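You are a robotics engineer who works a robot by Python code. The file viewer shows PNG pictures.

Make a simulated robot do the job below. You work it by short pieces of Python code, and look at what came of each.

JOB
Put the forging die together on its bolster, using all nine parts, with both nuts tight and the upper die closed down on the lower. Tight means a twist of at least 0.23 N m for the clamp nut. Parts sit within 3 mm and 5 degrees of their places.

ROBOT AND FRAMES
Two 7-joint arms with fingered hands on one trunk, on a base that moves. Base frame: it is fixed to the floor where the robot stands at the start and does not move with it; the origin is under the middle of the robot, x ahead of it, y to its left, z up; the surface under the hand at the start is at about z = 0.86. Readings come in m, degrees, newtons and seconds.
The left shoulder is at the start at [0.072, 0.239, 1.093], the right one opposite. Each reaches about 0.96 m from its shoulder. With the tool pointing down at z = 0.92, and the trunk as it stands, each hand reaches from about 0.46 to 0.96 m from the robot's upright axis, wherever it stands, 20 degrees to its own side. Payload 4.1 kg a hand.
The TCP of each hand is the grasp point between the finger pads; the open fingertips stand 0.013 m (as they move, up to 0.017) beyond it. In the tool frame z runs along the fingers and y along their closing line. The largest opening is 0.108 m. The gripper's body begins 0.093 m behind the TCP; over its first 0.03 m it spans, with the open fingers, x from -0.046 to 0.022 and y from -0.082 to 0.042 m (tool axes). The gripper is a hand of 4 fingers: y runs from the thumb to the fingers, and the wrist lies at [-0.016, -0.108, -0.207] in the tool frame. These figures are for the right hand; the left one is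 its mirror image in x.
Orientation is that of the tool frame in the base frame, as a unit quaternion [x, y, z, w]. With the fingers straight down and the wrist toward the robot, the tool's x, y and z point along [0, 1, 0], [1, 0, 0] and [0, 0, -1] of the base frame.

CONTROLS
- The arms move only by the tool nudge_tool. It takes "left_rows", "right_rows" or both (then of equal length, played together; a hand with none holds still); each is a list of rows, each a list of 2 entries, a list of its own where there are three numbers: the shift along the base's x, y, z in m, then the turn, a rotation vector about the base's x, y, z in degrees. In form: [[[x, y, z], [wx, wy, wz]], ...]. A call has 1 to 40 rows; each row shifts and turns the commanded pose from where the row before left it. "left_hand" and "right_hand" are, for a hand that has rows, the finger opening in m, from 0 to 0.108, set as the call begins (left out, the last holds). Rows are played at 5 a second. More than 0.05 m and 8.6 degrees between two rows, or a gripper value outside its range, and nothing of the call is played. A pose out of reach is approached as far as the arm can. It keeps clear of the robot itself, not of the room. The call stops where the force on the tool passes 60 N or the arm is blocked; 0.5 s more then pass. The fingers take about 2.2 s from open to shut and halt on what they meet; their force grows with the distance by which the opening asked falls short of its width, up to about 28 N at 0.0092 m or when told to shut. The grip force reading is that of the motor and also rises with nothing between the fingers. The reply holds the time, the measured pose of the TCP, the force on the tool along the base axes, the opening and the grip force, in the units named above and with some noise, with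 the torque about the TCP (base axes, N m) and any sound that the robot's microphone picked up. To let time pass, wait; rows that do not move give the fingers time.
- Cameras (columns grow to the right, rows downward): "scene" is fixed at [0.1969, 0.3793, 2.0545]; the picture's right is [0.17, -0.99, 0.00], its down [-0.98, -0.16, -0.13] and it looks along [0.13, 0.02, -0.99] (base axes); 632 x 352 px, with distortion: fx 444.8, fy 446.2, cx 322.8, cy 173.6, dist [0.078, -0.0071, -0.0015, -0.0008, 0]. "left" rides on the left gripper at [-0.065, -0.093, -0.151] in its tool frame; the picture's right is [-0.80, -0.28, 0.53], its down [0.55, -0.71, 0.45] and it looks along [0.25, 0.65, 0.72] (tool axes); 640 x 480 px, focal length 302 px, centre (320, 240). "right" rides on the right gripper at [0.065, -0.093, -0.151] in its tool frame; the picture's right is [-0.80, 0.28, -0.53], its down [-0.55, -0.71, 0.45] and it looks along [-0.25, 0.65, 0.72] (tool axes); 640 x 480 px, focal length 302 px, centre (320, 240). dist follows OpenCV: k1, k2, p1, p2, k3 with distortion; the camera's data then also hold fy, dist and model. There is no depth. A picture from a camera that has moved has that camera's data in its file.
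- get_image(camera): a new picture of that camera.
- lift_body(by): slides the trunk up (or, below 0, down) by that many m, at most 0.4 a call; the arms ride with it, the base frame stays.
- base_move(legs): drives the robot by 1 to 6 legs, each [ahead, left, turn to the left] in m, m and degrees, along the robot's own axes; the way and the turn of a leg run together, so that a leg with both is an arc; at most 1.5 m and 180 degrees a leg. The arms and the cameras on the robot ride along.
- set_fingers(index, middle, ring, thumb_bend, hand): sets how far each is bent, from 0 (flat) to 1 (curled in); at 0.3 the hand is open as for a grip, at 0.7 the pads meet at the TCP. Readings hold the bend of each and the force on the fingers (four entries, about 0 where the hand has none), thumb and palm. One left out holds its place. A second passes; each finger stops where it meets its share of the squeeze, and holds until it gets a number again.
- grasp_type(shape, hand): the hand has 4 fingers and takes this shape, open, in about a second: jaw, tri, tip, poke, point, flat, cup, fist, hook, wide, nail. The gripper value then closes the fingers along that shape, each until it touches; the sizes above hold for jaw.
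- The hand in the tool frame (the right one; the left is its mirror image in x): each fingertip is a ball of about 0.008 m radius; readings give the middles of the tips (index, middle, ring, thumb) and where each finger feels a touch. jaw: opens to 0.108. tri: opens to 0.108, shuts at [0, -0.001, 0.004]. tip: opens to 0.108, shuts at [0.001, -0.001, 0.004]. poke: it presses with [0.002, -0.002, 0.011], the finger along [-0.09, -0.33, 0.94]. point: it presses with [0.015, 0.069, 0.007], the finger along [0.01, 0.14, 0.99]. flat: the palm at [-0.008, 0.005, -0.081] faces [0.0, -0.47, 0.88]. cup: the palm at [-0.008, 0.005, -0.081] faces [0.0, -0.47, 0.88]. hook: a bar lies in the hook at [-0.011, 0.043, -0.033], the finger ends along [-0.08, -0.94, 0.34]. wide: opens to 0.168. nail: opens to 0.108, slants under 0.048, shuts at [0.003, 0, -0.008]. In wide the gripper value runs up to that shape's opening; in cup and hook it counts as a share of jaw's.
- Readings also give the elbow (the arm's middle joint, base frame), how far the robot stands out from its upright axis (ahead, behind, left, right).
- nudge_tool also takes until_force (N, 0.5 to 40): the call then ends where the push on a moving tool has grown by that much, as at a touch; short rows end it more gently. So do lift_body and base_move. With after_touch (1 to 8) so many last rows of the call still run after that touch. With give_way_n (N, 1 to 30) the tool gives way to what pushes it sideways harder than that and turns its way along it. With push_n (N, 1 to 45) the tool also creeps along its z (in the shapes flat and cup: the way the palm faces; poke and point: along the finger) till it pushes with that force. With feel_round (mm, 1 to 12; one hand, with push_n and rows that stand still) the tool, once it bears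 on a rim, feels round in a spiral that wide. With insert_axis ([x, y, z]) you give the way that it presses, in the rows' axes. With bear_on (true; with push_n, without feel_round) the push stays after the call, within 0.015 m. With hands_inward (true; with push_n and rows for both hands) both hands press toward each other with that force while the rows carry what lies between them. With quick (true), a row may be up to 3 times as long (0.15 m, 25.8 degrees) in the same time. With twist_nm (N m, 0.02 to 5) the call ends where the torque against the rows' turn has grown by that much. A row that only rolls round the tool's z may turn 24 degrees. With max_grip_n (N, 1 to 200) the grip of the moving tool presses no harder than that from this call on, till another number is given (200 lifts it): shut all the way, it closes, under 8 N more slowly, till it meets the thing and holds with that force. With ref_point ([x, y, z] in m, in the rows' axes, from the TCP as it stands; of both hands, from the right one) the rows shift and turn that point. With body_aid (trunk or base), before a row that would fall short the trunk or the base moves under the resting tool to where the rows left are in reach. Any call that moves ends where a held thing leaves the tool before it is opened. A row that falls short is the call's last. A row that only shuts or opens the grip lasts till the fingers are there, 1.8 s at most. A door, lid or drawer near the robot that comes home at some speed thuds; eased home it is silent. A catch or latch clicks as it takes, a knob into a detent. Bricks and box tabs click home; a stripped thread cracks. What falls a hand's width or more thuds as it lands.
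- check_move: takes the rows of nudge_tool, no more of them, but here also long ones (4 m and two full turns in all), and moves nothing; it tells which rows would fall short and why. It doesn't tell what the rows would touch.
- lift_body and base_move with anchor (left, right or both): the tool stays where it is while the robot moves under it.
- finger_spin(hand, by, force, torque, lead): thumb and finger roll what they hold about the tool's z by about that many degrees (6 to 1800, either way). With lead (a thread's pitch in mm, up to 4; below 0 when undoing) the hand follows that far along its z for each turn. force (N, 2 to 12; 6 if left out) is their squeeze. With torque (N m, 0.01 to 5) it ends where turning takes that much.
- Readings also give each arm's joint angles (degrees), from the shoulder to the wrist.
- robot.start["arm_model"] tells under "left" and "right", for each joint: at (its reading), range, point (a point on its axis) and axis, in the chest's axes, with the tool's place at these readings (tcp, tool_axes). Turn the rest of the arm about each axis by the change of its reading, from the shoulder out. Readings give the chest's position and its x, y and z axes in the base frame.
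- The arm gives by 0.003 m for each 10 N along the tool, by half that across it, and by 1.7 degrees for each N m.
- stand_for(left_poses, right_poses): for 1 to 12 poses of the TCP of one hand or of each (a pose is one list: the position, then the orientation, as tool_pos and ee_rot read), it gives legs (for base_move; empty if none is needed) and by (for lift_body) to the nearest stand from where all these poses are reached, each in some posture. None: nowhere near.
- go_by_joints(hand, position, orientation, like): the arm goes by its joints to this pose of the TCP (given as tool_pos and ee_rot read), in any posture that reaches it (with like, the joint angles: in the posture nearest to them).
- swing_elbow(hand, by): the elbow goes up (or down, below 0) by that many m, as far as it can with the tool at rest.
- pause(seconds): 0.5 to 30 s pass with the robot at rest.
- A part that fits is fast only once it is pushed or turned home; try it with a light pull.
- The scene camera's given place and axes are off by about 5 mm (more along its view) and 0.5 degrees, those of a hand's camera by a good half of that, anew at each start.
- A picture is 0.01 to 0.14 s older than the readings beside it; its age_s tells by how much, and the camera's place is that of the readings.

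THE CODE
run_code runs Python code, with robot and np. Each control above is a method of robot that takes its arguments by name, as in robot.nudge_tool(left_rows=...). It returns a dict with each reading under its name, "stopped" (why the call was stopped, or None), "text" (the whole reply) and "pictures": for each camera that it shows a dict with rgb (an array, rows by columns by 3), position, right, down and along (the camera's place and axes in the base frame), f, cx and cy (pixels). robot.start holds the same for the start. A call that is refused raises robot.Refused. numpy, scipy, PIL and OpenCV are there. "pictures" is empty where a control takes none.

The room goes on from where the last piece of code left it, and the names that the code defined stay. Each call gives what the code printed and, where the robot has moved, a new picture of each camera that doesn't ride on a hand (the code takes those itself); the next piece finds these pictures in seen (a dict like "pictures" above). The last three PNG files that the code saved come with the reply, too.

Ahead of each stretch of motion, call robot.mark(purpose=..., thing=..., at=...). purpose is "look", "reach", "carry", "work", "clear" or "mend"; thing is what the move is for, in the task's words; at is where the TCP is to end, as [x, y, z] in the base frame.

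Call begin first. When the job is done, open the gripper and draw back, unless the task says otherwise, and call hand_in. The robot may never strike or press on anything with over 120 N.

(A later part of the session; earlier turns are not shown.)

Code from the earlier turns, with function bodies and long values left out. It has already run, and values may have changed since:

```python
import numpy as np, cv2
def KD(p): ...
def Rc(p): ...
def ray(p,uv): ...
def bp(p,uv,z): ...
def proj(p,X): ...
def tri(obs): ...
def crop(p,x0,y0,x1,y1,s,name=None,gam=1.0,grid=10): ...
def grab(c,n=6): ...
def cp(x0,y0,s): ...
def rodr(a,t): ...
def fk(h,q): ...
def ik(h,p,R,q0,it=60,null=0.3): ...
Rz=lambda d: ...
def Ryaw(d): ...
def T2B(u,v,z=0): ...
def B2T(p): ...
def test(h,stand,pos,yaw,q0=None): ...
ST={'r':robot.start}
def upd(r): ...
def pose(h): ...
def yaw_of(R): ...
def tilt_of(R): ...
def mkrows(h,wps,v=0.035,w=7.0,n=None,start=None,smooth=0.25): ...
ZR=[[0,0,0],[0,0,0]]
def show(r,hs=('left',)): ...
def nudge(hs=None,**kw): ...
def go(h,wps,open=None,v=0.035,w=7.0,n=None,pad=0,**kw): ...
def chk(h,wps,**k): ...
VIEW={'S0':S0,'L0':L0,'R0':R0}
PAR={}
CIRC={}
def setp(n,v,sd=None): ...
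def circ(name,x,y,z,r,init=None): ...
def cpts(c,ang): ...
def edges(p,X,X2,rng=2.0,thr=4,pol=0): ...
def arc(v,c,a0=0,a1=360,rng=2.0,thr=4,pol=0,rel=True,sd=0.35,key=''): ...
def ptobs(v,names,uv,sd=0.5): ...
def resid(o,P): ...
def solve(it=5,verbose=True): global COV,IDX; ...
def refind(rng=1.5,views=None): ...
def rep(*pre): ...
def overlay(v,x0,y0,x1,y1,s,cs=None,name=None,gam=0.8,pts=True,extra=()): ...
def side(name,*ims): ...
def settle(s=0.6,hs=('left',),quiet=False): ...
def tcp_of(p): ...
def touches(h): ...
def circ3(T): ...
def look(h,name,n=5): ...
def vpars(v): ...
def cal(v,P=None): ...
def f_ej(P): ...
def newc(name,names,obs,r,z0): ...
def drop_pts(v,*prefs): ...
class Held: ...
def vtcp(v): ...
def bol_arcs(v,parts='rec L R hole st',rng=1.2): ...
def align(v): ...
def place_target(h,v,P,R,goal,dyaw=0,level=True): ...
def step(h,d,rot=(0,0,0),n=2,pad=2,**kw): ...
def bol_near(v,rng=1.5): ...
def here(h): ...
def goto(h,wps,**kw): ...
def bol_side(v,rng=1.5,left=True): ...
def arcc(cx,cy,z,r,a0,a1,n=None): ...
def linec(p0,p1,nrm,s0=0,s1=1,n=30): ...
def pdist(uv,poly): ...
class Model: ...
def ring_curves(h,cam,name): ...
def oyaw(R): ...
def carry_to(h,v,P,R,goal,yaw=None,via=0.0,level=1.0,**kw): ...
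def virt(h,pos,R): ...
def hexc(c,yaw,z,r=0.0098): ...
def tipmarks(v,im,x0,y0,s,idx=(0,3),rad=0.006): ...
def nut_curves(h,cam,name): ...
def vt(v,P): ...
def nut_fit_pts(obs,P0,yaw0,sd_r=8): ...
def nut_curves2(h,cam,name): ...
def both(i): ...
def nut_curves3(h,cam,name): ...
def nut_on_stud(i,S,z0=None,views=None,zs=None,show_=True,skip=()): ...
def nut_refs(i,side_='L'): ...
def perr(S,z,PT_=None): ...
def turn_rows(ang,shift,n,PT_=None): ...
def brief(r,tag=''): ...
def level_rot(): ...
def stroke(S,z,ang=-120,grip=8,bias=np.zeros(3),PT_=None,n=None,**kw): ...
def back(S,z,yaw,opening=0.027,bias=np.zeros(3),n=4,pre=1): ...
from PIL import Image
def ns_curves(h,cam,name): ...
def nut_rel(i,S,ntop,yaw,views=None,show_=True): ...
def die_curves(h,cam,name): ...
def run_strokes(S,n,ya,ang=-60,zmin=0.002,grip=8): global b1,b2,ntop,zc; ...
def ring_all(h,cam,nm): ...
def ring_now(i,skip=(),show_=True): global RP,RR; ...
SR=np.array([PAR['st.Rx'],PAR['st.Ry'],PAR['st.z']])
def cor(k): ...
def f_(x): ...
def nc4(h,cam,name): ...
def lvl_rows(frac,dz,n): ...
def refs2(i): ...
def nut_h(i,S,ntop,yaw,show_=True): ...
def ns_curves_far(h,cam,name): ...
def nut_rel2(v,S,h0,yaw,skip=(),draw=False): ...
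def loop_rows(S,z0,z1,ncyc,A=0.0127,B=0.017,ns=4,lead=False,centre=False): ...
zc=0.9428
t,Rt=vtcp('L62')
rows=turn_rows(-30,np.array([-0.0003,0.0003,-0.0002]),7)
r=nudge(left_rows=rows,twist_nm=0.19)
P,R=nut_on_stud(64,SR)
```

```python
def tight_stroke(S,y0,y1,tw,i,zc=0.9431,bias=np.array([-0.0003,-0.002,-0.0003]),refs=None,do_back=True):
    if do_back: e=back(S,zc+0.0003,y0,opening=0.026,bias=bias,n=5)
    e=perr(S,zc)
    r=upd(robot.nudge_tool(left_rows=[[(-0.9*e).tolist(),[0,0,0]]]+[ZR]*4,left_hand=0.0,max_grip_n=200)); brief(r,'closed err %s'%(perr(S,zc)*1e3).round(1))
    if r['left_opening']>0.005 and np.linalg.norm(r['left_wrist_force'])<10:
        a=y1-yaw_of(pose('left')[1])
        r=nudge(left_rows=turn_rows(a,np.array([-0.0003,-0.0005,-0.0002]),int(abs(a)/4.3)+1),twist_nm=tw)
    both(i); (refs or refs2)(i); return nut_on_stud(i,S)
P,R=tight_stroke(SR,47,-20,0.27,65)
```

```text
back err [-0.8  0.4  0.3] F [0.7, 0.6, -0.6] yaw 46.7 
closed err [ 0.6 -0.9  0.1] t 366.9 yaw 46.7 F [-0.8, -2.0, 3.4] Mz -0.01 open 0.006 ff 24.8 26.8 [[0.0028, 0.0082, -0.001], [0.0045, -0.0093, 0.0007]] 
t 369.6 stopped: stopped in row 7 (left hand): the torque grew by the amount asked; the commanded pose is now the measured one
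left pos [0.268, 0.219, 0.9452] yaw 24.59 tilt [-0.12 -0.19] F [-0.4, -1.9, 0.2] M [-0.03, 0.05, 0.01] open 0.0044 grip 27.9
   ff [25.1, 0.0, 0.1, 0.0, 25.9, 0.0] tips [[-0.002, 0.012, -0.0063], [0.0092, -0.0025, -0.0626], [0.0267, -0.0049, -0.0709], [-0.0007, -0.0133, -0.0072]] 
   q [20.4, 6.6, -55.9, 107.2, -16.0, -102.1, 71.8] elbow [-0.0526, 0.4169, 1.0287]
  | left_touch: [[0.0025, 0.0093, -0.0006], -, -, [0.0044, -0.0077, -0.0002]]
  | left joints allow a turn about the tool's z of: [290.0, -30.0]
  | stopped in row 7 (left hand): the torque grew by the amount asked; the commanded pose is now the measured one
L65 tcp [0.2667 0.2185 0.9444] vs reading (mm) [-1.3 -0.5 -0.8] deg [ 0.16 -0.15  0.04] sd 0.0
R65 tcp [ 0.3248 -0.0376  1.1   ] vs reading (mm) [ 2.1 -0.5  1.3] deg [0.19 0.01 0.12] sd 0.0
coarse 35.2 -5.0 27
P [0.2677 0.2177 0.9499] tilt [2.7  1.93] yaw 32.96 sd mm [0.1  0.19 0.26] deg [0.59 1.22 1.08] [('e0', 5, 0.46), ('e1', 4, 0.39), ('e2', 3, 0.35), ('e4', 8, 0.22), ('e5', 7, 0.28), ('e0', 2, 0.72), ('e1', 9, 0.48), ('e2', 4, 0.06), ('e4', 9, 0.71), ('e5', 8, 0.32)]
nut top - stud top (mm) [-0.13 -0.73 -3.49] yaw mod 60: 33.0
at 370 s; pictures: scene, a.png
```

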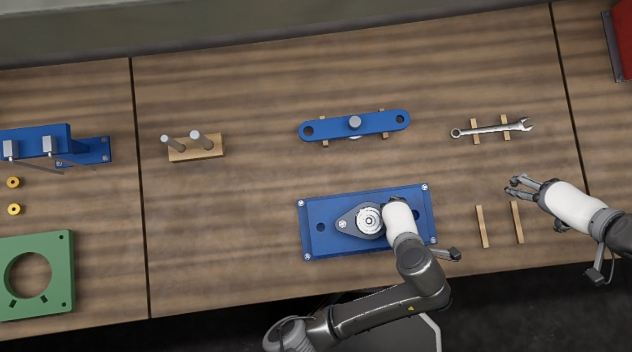

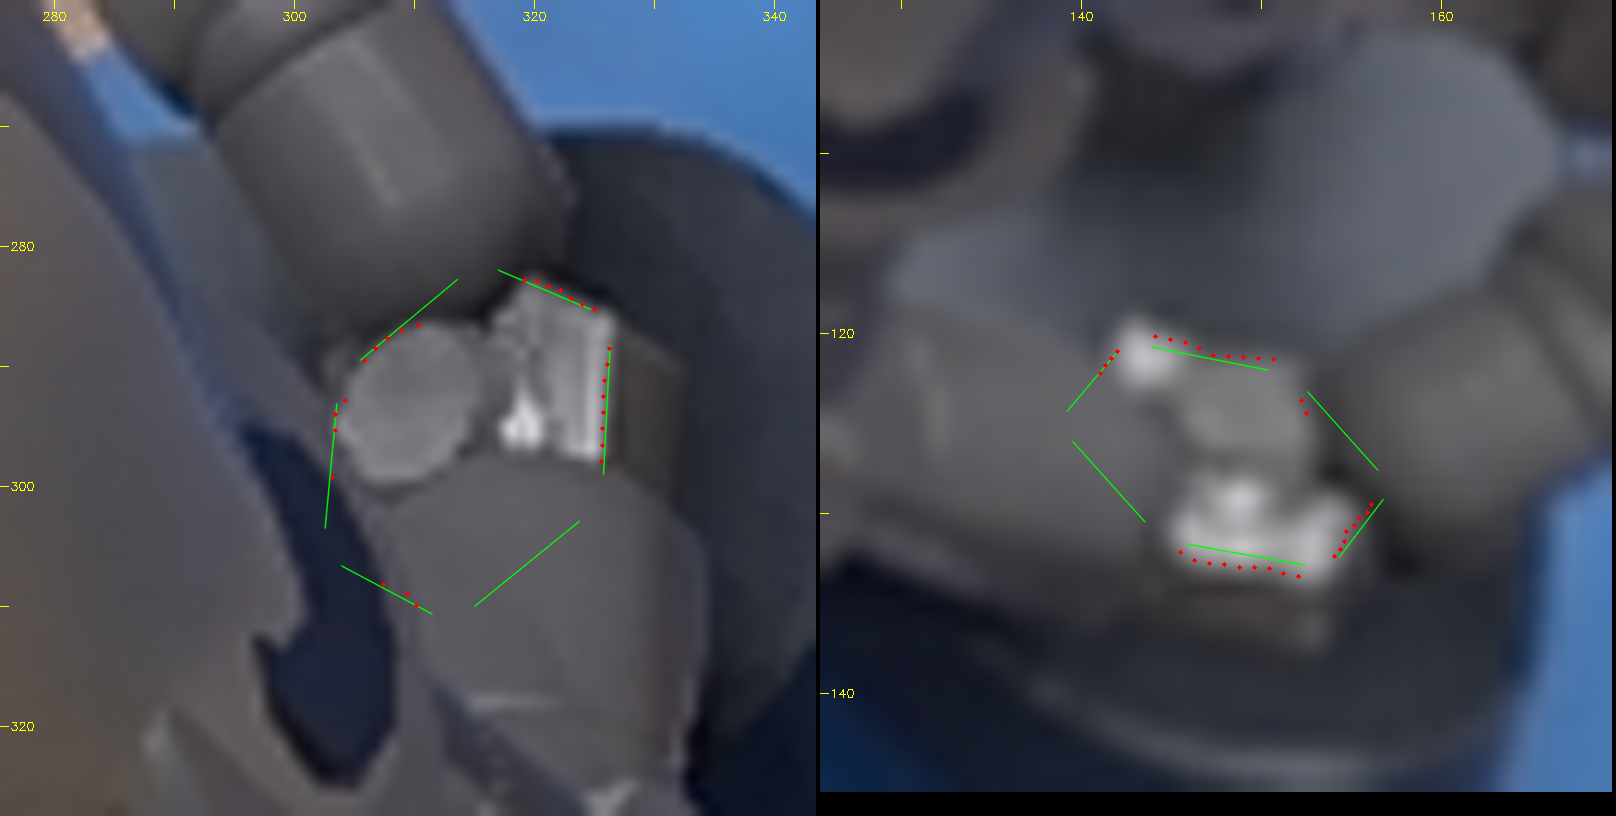

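```python
zc=0.9423
e=perr(SR,zc); rows=[ZR]+turn_rows(10,-e,2)+[ZR]
r=nudge(left_rows=rows,left_hand=0.022); print((perr(SR,zc)*1e3).round(1))
both(66); refs2(66); P,R=nut_on_stud(66,SR,show_=False); nut_rel(66,SR,P[2],oyaw(R))
t,Rt=vtcp('L66'); print('nut in tool',(Rt.T@(np.array([SR[0],SR[1],0.9492])-t)*1e3).round(1), t)
```

```text
t 371.6 stopped: None
left pos [0.2671, 0.2193, 0.941] yaw 34.82 tilt [ 0.15 -0.21] F [-1.3, 1.9, 3.8] M [0.01, -0.05, 0.03] open 0.0224 grip 0.1
   ff [0.1, 0.0, 0.0, 0.0, 0.1, 0.0] tips [[-0.0016, 0.0194, -0.0085], [0.0104, -0.0042, -0.0513], [0.0277, -0.0084, -0.0597], [0.0001, -0.0205, -0.0095]] 
   q [19.9, 2.6, -54.3, 103.2, -20.2, -106.4, 77.8] elbow [-0.0577, 0.3881, 1.0255]
  | left joints allow a turn about the tool's z of: [300.0, -20.0]
[ 0.1 -0.4 -1.1]
L66 tcp [0.2665 0.218  0.9418] vs reading (mm) [-0.6 -1.3  0.8] deg [0.17 0.08 0.02] sd 0.0003
R66 tcp [ 0.3242 -0.0377  1.1002] vs reading (mm) [ 2.2 -0.9  1.1] deg [0.12 0.13 0.11] sd 0.0
coarse 64.2 -4.2 33
P [0.2682 0.2179 0.9499] tilt [-0.15 -2.87] yaw 30.17 sd mm [0.09 0.26 0.33] deg [0.49 0.63 0.81] [('e0', 9, 0.1), ('e1', 9, 0.26), ('e2', 7, 0.34), ('e3', 9, 0.21), ('e4', 9, 0.1), ('e5', 5, 0.63), ('e0', 8, 0.23), ('e1', 9, 0.11), ('e2', 9, 0.64), ('e3', 9, 0.44), ('e4', 9, 0.5), ('e5', 9, 0.19)]
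nut top - stud top (mm) [ 0.33 -0.54 -3.41] yaw mod 60: 30.2
{'af': np.float64(16.85), 'H': 8.0, 'rh': 5.3, 'dz': np.float64(4.33), 'rs': np.float64(4.14)}
L66 yaw 30.7
{'af': np.float64(17.34), 'H': 8.0, 'rh': 5.3, 'dz': np.float64(4.78), 'rs': np.float64(4.06)}
R66 yaw 30.9
nut in tool [-0.7 -0.  -7.9] [0.2675 0.2191 0.9413]
at 373 s; pictures: scene, a.png
```

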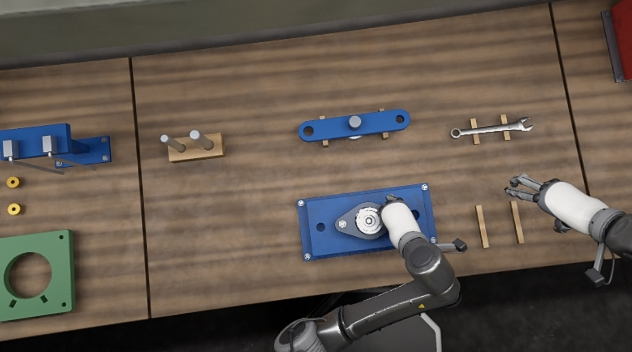

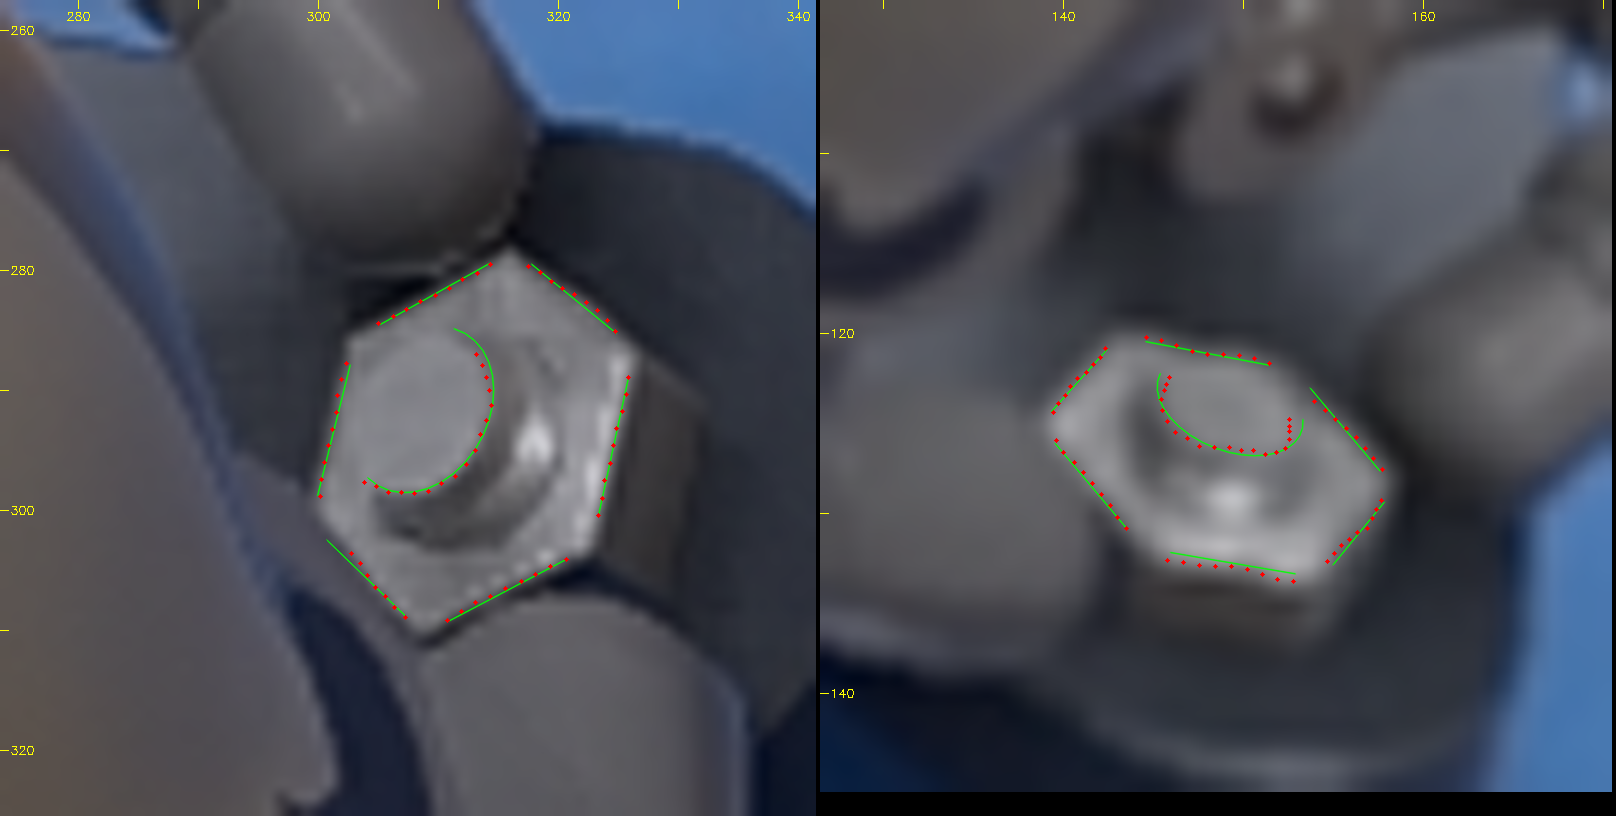

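```python
r=upd(robot.nudge_tool(left_rows=[[[-0.0003,0.0005,0.0003],[0,0,-3]]]+[ZR]*4,left_hand=0.0,max_grip_n=200)); brief(r,'closed err %s'%(perr(SR,zc)*1e3).round(1)); print(r['left_moment'])
if r['left_opening']>0.004 and np.linalg.norm(r['left_wrist_force'])<10:
    r=nudge(left_rows=turn_rows(-42,np.array([-0.0003,-0.0005,-0.0002]),11),twist_nm=0.35)
both(67); refs2(67); P,R=nut_on_stud(67,SR)
```

```text
closed err [-0.5 -0.2  1.4] t 377.7 yaw 31.7 F [-0.8, 0.5, 6.0] Mz 0.01 open 0.006 ff 25.2 25.2 [[0.0027, 0.01, 0.0002], [0.0028, -0.0067, -0.0009]] 
[-0.03, 0.01, 0.01]
t 381.6 stopped: None
left pos [0.268, 0.2146, 0.9457] yaw -10.71 tilt [ 0.37 -0.44] F [-0.1, -11.3, 9.4] M [0.01, 0.0, 0.03] open 0.0046 grip 28.0
   ff [32.2, 0.0, 0.0, 0.1, 25.2, 0.0] tips [[-0.0035, 0.0099, -0.0091], [0.0092, -0.0017, -0.0628], [0.0275, -0.0028, -0.0711], [-0.0013, -0.012, -0.0076]] 
   q [23.5, 19.7, -57.8, 115.6, 2.8, -83.1, 49.8] elbow [-0.0474, 0.4996, 1.0503]
  | left_touch: [[0.0, 0.0071, -0.0025], -, -, [0.0023, -0.0092, 0.0002]]
  | left joints allow a turn about the tool's z of: [260.0, -60.0]
L67 tcp [0.2667 0.2148 0.9443] vs reading (mm) [-1.3  0.2 -1.4] deg [ 0.09 -0.04  0.11] sd 0.0
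R67 tcp [ 0.3234 -0.0397  1.0997] vs reading (mm) [ 1.  -0.5  1.1] deg [0.17 0.04 0.1 ] sd 0.0
coarse 16.8 -4.2 3
P [0.2675 0.2181 0.9494] tilt [-4.44 -3.45] yaw 9.43 sd mm [0.13 0.11 0.16] deg [0.76 1.17 1.41] [('e0', 5, 0.43), ('e1', 1, 0.32), ('e2', 1, 0.11), ('e4', 4, 0.3), ('e5', 5, 0.39), ('e0', 2, 0.01), ('e1', 9, 0.34), ('e2', 4, 0.23), ('e4', 9, 0.24), ('e5', 4, 0.23)]
nut top - stud top (mm) [-0.31 -0.35 -3.98] yaw mod 60: 9.4
at 382 s; pictures: scene, a.png
```

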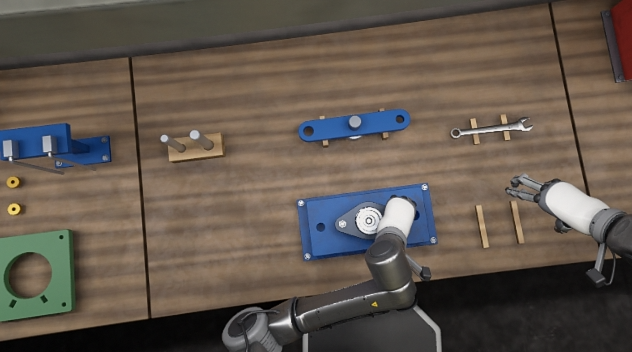

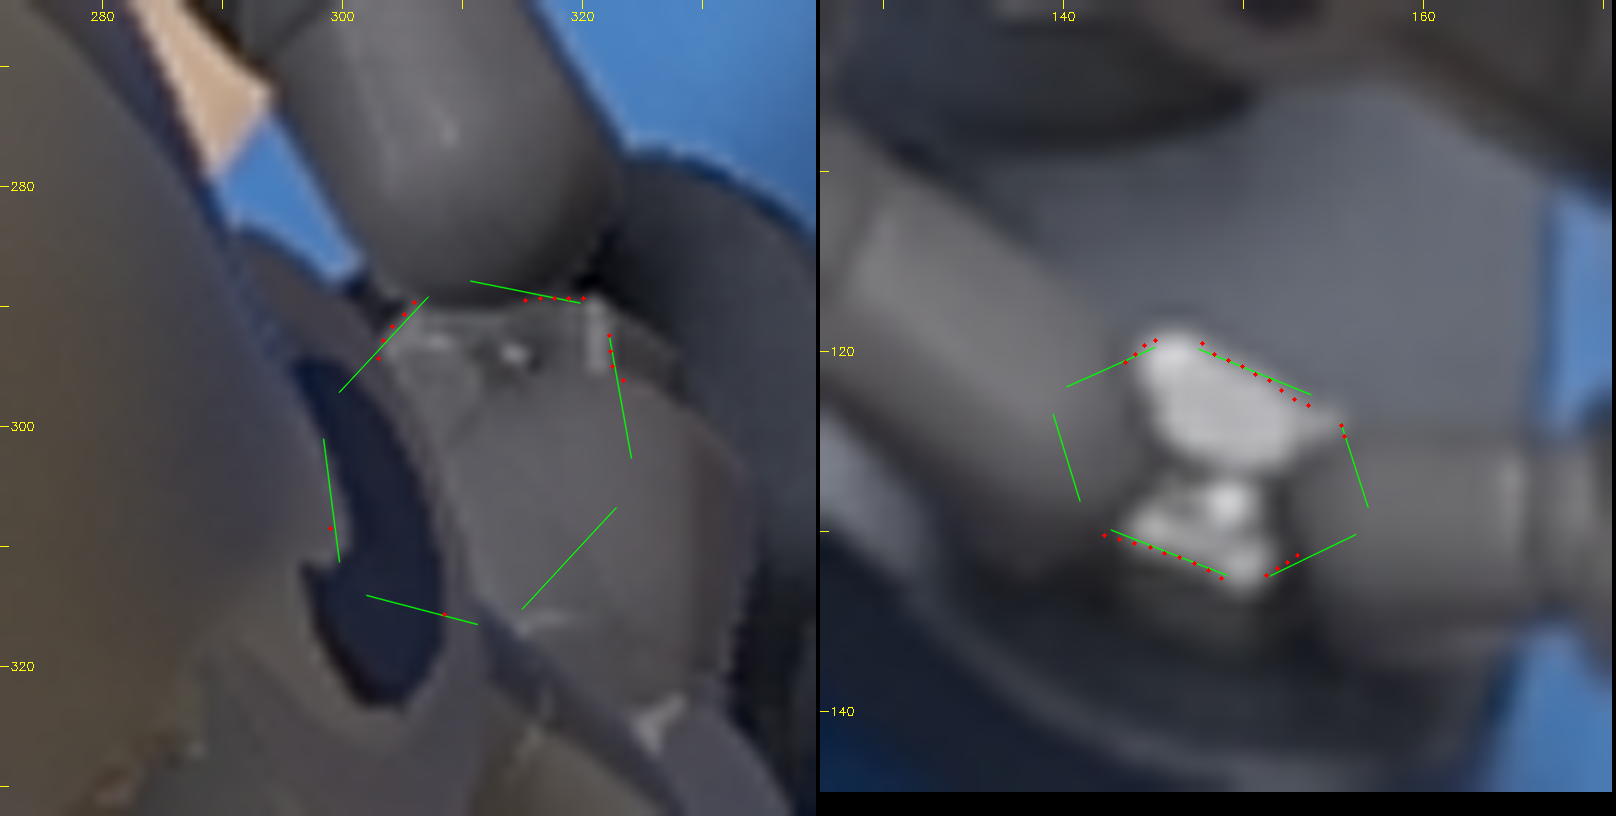

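```python
zc=0.9426
r=nudge(left_rows=[ZR]+turn_rows(22,np.array([0,0,0.0008]),3)+[ZR],left_hand=0.023); print((perr(SR,zc)*1e3).round(1))
both(68); refs2(68); P,R=nut_on_stud(68,SR,show_=False); nut_rel(68,SR,P[2],oyaw(R))
t,Rt=vtcp('L68'); print('nut in tool',(Rt.T@(np.array([SR[0],SR[1],0.9492])-t)*1e3).round(1), t)
```

```text
t 385.3 stopped: None
left pos [0.2672, 0.2213, 0.9442] yaw 11.45 tilt [ 0.19 -0.31] F [0.1, 0.2, -0.6] M [0.03, 0.01, -0.02] open 0.0237 grip 0.0
   ff [0.0, 0.0, 0.0, 0.0, 0.0, 0.0] tips [[-0.0015, 0.0195, -0.0064], [0.0083, -0.0041, -0.0513], [0.0264, -0.0071, -0.0597], [0.0003, -0.0197, -0.0088]] 
   q [20.3, 11.4, -56.3, 111.2, -10.5, -94.8, 63.2] elbow [-0.0626, 0.4477, 1.0277]
  | left joints allow a turn about the tool's z of: [280.0, -40.0]
[-0.8  1.7  0.9]
L68 tcp [0.2656 0.2218 0.9425] vs reading (mm) [-1.6  0.5 -1.7] deg [ 0.01 -0.03  0.11] sd 0.0
R68 tcp [ 0.3235 -0.037   1.1004] vs reading (mm) [ 0.5 -0.5  0.6] deg [ 0.13 -0.15  0.12] sd 0.0
coarse 67.0 -3.8 9
P [0.2679 0.218  0.9502] tilt [-1.74 -3.14] yaw 9.99 sd mm [0.08 0.1  0.15] deg [0.53 0.54 0.74] [('e0', 9, 0.32), ('e1', 9, 0.2), ('e2', 9, 0.48), ('e3', 9, 0.12), ('e4', 9, 0.17), ('e5', 9, 0.22), ('e0', 9, 0.26), ('e1', 9, 0.45), ('e2', 9, 0.08), ('e3', 9, 0.41), ('e4', 9, 0.52), ('e5', 9, 0.28)]
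nut top - stud top (mm) [ 0.09 -0.49 -3.18] yaw mod 60: 10.0
{'af': np.float64(17.02), 'H': 8.0, 'rh': 5.3, 'dz': np.float64(4.01), 'rs': np.float64(4.02)}
L68 yaw 9.5
{'af': np.float64(17.07), 'H': 8.0, 'rh': 5.3, 'dz': np.float64(4.69), 'rs': np.float64(3.96)}
R68 yaw 9.8
nut in tool [-2.7  0.5 -6.1] [0.2668 0.221  0.9431]
at 385 s; pictures: scene, a.png
```

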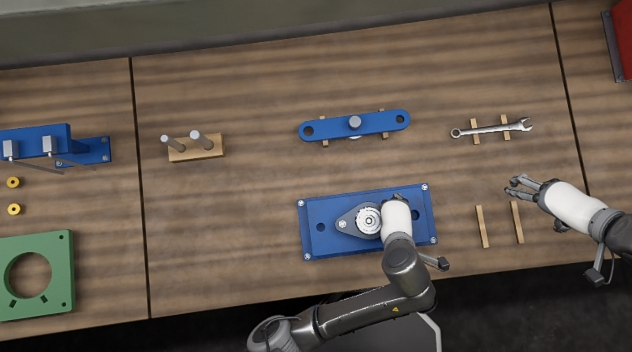

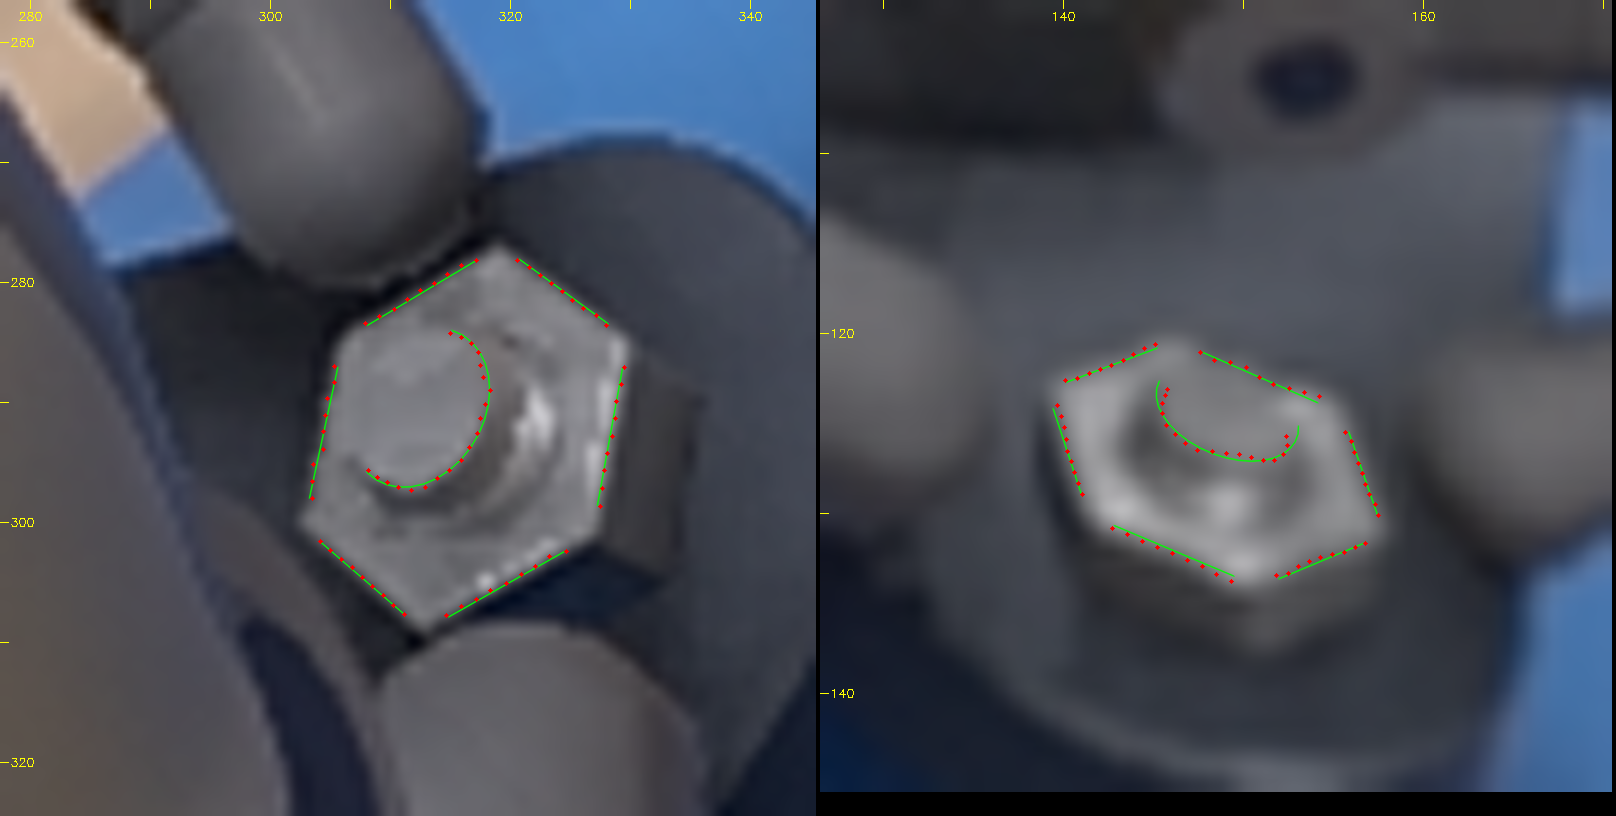

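```python
rows=[[[0.0005,-0.0014,-0.0009],[0,0,0]]]+[ZR]*3+turn_rows(-35,np.array([-0.0003,0,-0.0002]),8)
r=nudge(left_rows=rows,left_hand=0.0,max_grip_n=200,twist_nm=0.31)
both(69); refs2(69); P,R=nut_on_stud(69,SR)
```

```text
t 389.4 stopped: None
left pos [0.2664, 0.2119, 0.9444] yaw -23.26 tilt [-0.22 -0.28] F [-5.1, -12.4, 8.1] M [0.02, 0.07, 0.14] open 0.0028 grip 27.6
   ff [28.8, 0.0, 0.1, 0.1, 25.7, 0.0] tips [[-0.0041, 0.0061, -0.0092], [0.0092, -0.0023, -0.0641], [0.0271, -0.0037, -0.071], [-0.001, -0.0113, -0.0082]] 
   q [26.1, 23.7, -58.6, 116.6, 12.0, -76.7, 41.0] elbow [-0.0357, 0.5262, 1.0672]
  | left_touch: [[-0.0006, 0.0029, -0.0028], -, -, [0.001, -0.0085, 0.0006]]
  | left joints allow a turn about the tool's z of: [240.0, -80.0]
L69 tcp [0.2647 0.212  0.9446] vs reading (mm) [-1.7  0.1  0.2] deg [ 0.    0.02 -0.19] sd 0.0
R69 tcp [ 0.3228 -0.0384  1.1007] vs reading (mm) [-0.1  0.2  0.9] deg [0.31 0.07 0.2 ] sd 0.0
coarse 15.3 -3.8 3
P [0.2676 0.2185 0.9489] tilt [-1.32 -3.81] yaw -1.88 sd mm [0.14 0.15 0.19] deg [1.01 1.23 2.11] [('e2', 1, 0.6), ('e3', 2, 0.55), ('e5', 3, 0.3), ('e0', 5, 0.19), ('e1', 9, 0.15), ('e2', 7, 0.21), ('e4', 7, 0.24)]
nut top - stud top (mm) [-0.25 -0.02 -4.45] yaw mod 60: 58.1
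at 389 s; pictures: scene, a.png
```

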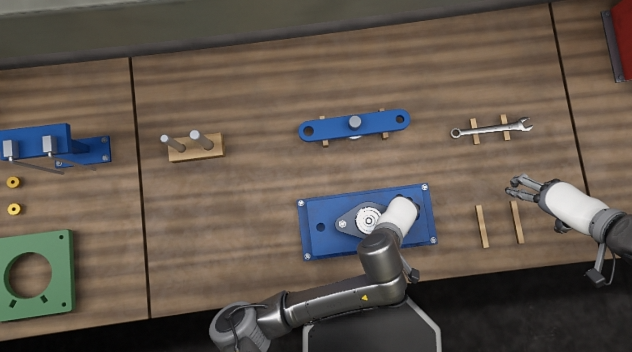

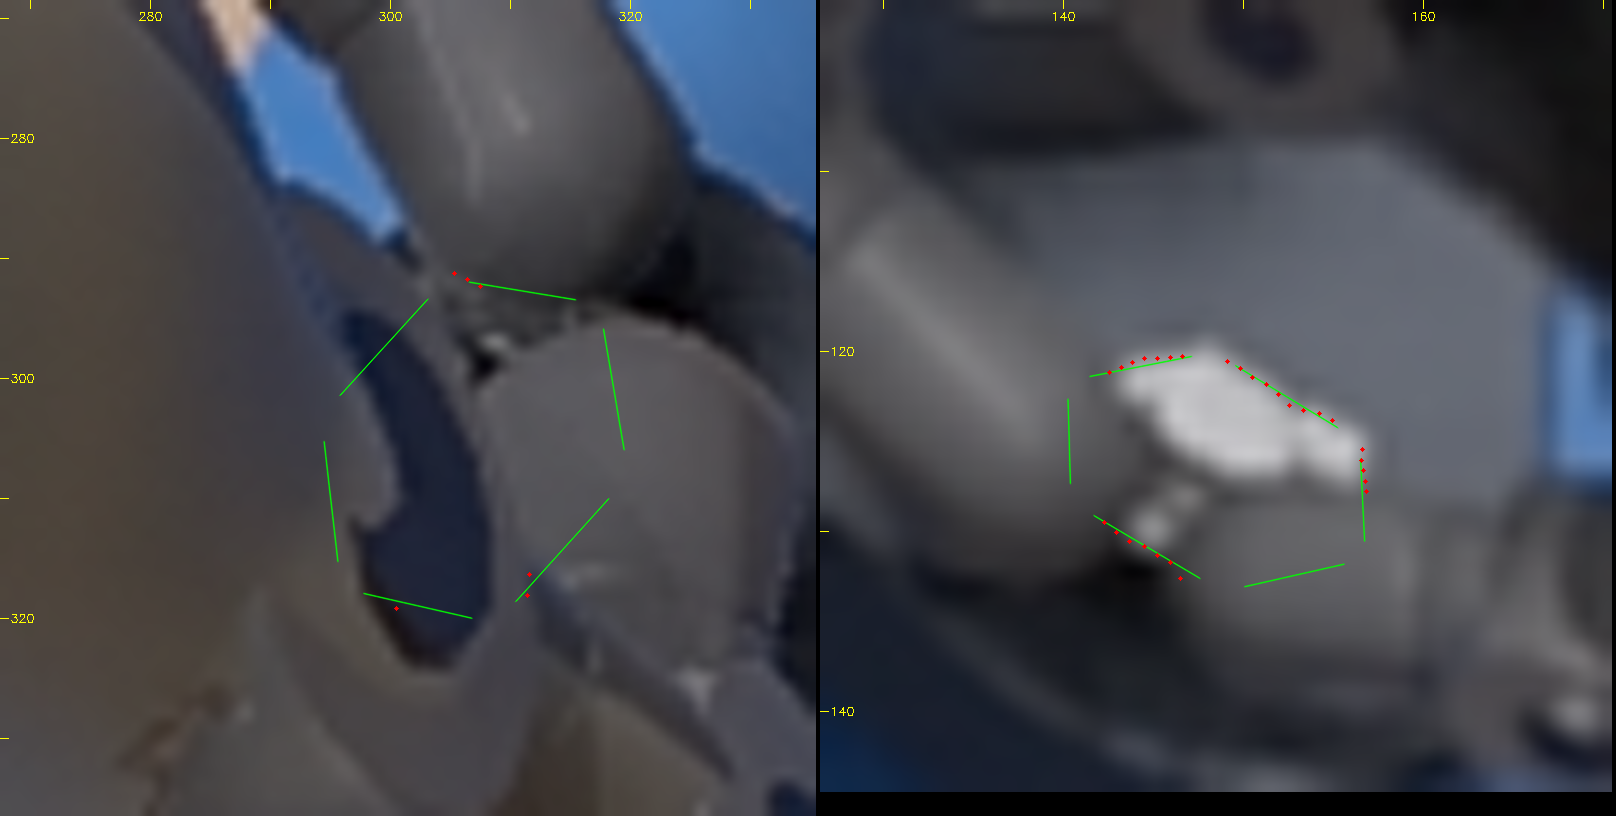

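```python
print({k:round(float(v),4) for k,v in PAR.items() if k[:3] in('sp.',)}, {k:v for k,v in CIRC.items() if k[:2]=='sp'})
Image.fromarray(cal('R69')['rgb'].astype(np.uint8)).resize((1280,960),Image.LANCZOS).save('a.png')
X=np.array([0.547,-0.01,0.878])
for v in VIEW:
    try:
        p=cal(v); u=proj(p,X); d=np.linalg.norm(p['position']-X)
        if (X-p['position'])@p['along']>0 and 0<u[0]<640 and 0<u[1]<480: print(v,u.round(0),round(d,2),end=' | ')
    except Exception as e: pass
```

```text
{'sp.x': 0.5173, 'sp.y': 0.0847, 'sp.z': 0.8811, 'sp.r': 0.009} {'sp': ('sp.x', 'sp.y', 'sp.z', 'sp.r')}
S0 [493. 127.] 1.28 | R0 [255. 424.] 0.53 | S1 [493. 127.] 1.28 | L5 [580. 238.] 0.41 | S2 [493. 127.] 1.28 | L6 [611.  23.] 0.64 | R2 [264. 193.] 0.51 | S3 [493. 127.] 1.28 | L7 [525.  21.] 0.55 | S4 [493. 127.] 1.28 | R3 [359. 166.] 0.42 | S5 [493. 127.] 1.28 | R4 [391. 136.] 0.39 | R5 [391. 134.] 0.39 | R6 [471. 319.] 0.56 | R7 [522. 324.] 0.57 | R8 [526. 320.] 0.57 | R9 [551. 312.] 0.56 | R10 [349. 305.] 0.5 | R11 [349. 304.] 0.5 | R30 [349. 304.] 0.5 | R31 [349. 304.] 0.5 | R32 [349. 304.] 0.5 | L33 [167. 209.] 0.64 | R33 [349. 304.] 0.5 | R34 [349. 304.] 0.5 | L36 [ 89. 348.] 0.62 | R37 [349. 304.] 0.5 | R38 [349. 304.] 0.5 | R39 [349. 304.] 0.5 | L40 [350.  20.] 0.59 | R40 [349. 306.] 0.5 | R41 [349. 304.] 0.5 | R42 [349. 304.] 0.5 | L43 [336.  33.] 0.59 | R43 [349. 304.] 0.5 | R44 [349. 305.] 0.5 | R47 [349. 304.] 0.5 | R48 [349. 304.] 0.5 | R49 [349. 304.] 0.5 | R50 [349. 304.] 0.5 | L51 [328.  80.] 0.49 | R51 [349. 304.] 0.5 | L52 [325.  81.] 0.49 | R52 [349. 304.] 0.5 | R53 [349. 304.] 0.5 | R54 [349. 304.] 0.5 | R55 [349. 304.] 0.5 | R56 [349. 304.] 0.5 | R57 [349. 304.] 0.5 | R58 [349. 304.] 0.5 | R59 [349. 304.] 0.5 | R60 [349. 304.] 0.5 | L61 [449.  14.] 0.46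 | R61 [349. 304.] 0.5 | R62 [349. 303.] 0.5 | R63 [349. 304.] 0.5 | L64 [345.  65.] 0.49 | R64 [349. 304.] 0.5 | R65 [349. 304.] 0.5 | R66 [349. 304.] 0.5 | L67 [384.  51.] 0.47 | R67 [349. 303.] 0.5 | R68 [349. 304.] 0.5 | L69 [327.  81.] 0.49 | R69 [349. 303.] 0.5 |
at 389 s; pictures: a.png
```

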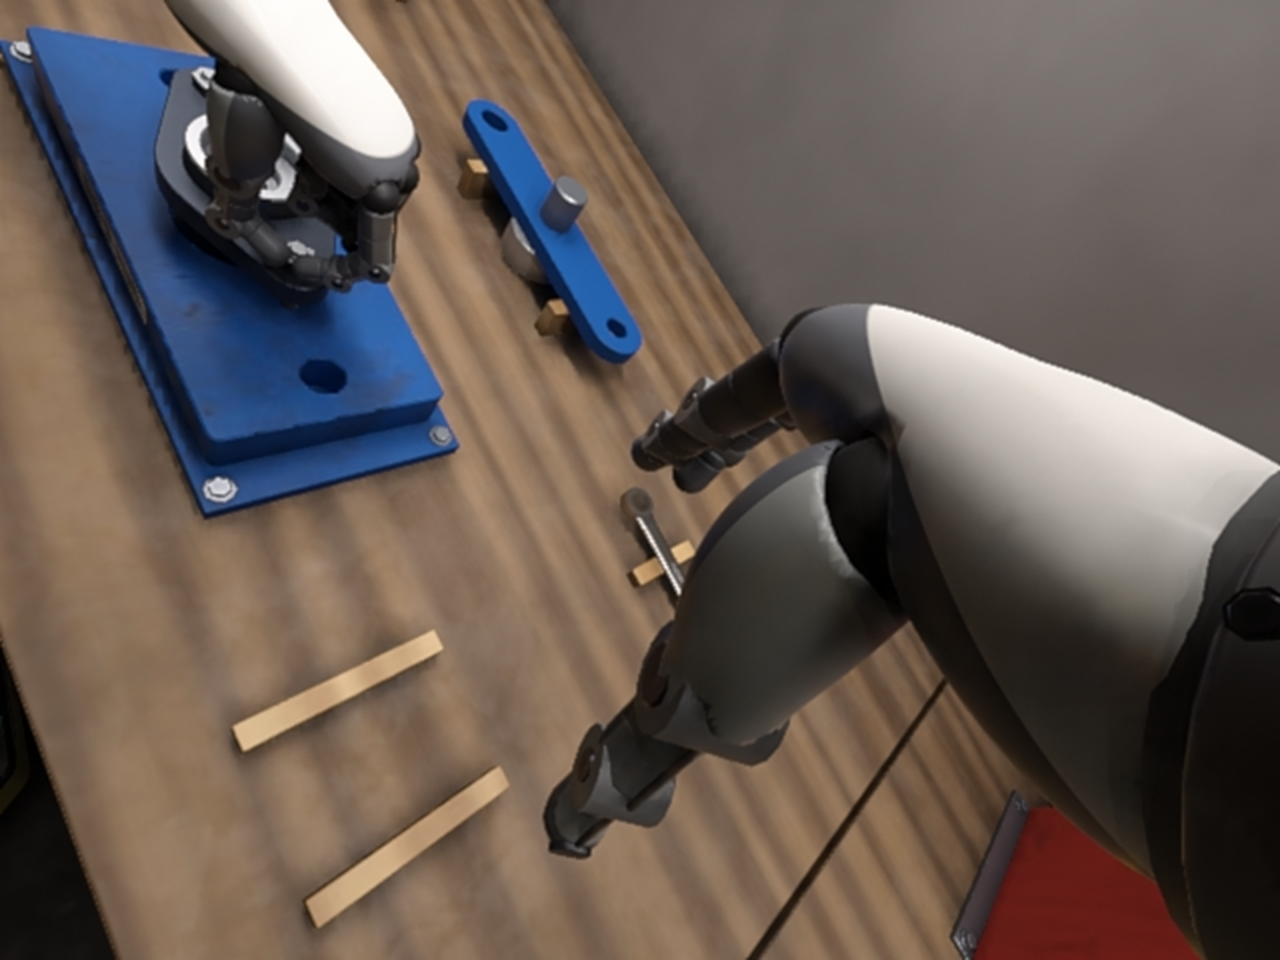

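```python
ims=[]
for v,w in [('R4',85),('R3',80),('L5',80)]:
    u=proj(cal(v),X).astype(int); ims.append(overlay(v,max(0,u[0]-w),max(0,u[1]-w),min(640,u[0]+w),u[1]+w,5,[],gam=0.7,pts=False))
side('a.png',*ims[:2]); side('b.png',ims[2],overlay('S5',440,100,545,155,9,[],gam=0.8,pts=False))
```

```text
at 389 s; pictures: a.png, b.png
```

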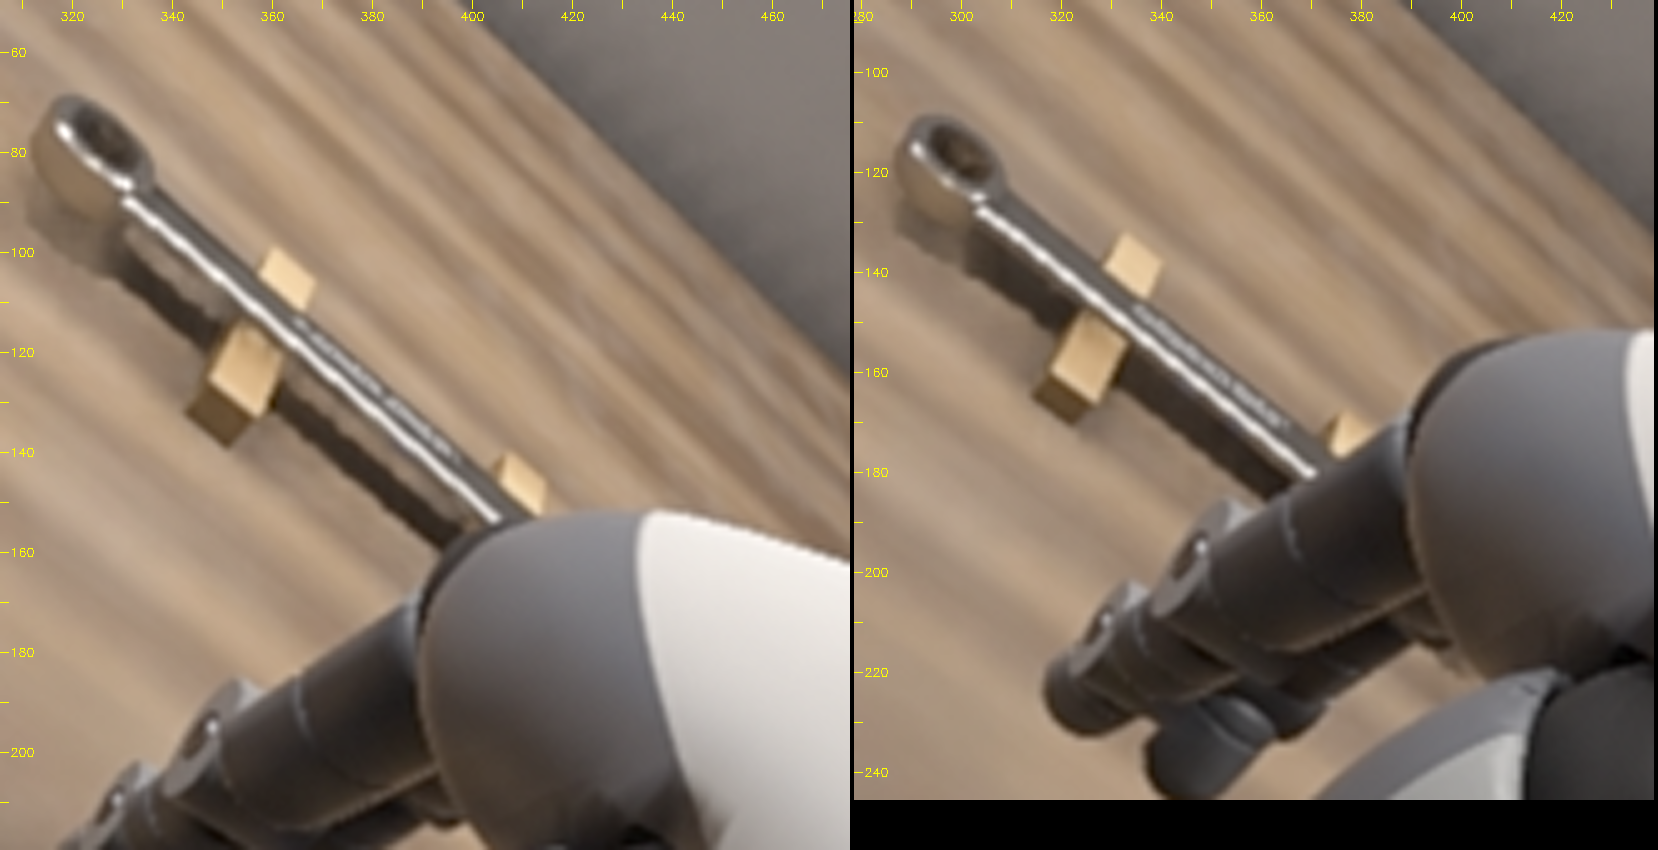

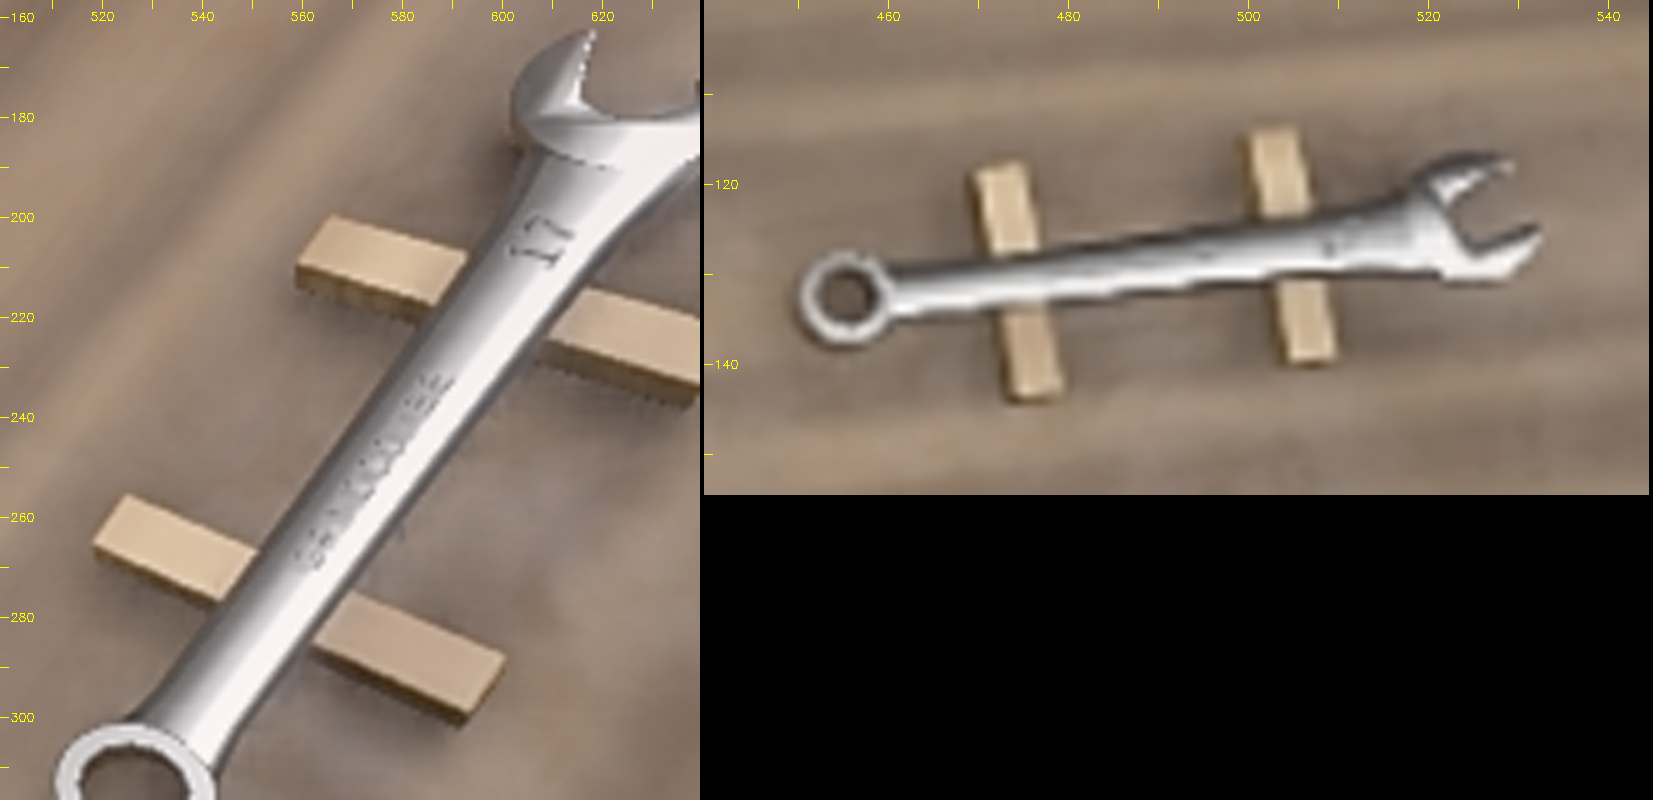

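```python
def cr(v,X,w,sc):
    u=proj(cal(v),X).astype(int); return overlay(v,max(0,u[0]-w),max(0,u[1]-w),min(640,u[0]+w),min(480,u[1]+w),sc,[],gam=0.7,pts=False)
side('a.png',cr('R2',X,70,6),cr('L64',X,70,6))
side('b.png',cr('R0',X,70,6),cr('L51',X,70,6))
side('c.png',overlay('L5',490,150,640,350,6,[],gam=0.8,pts=False),cr('R6',X,70,6))
```

```text
at 389 s; pictures: a.png, b.png, c.png
```

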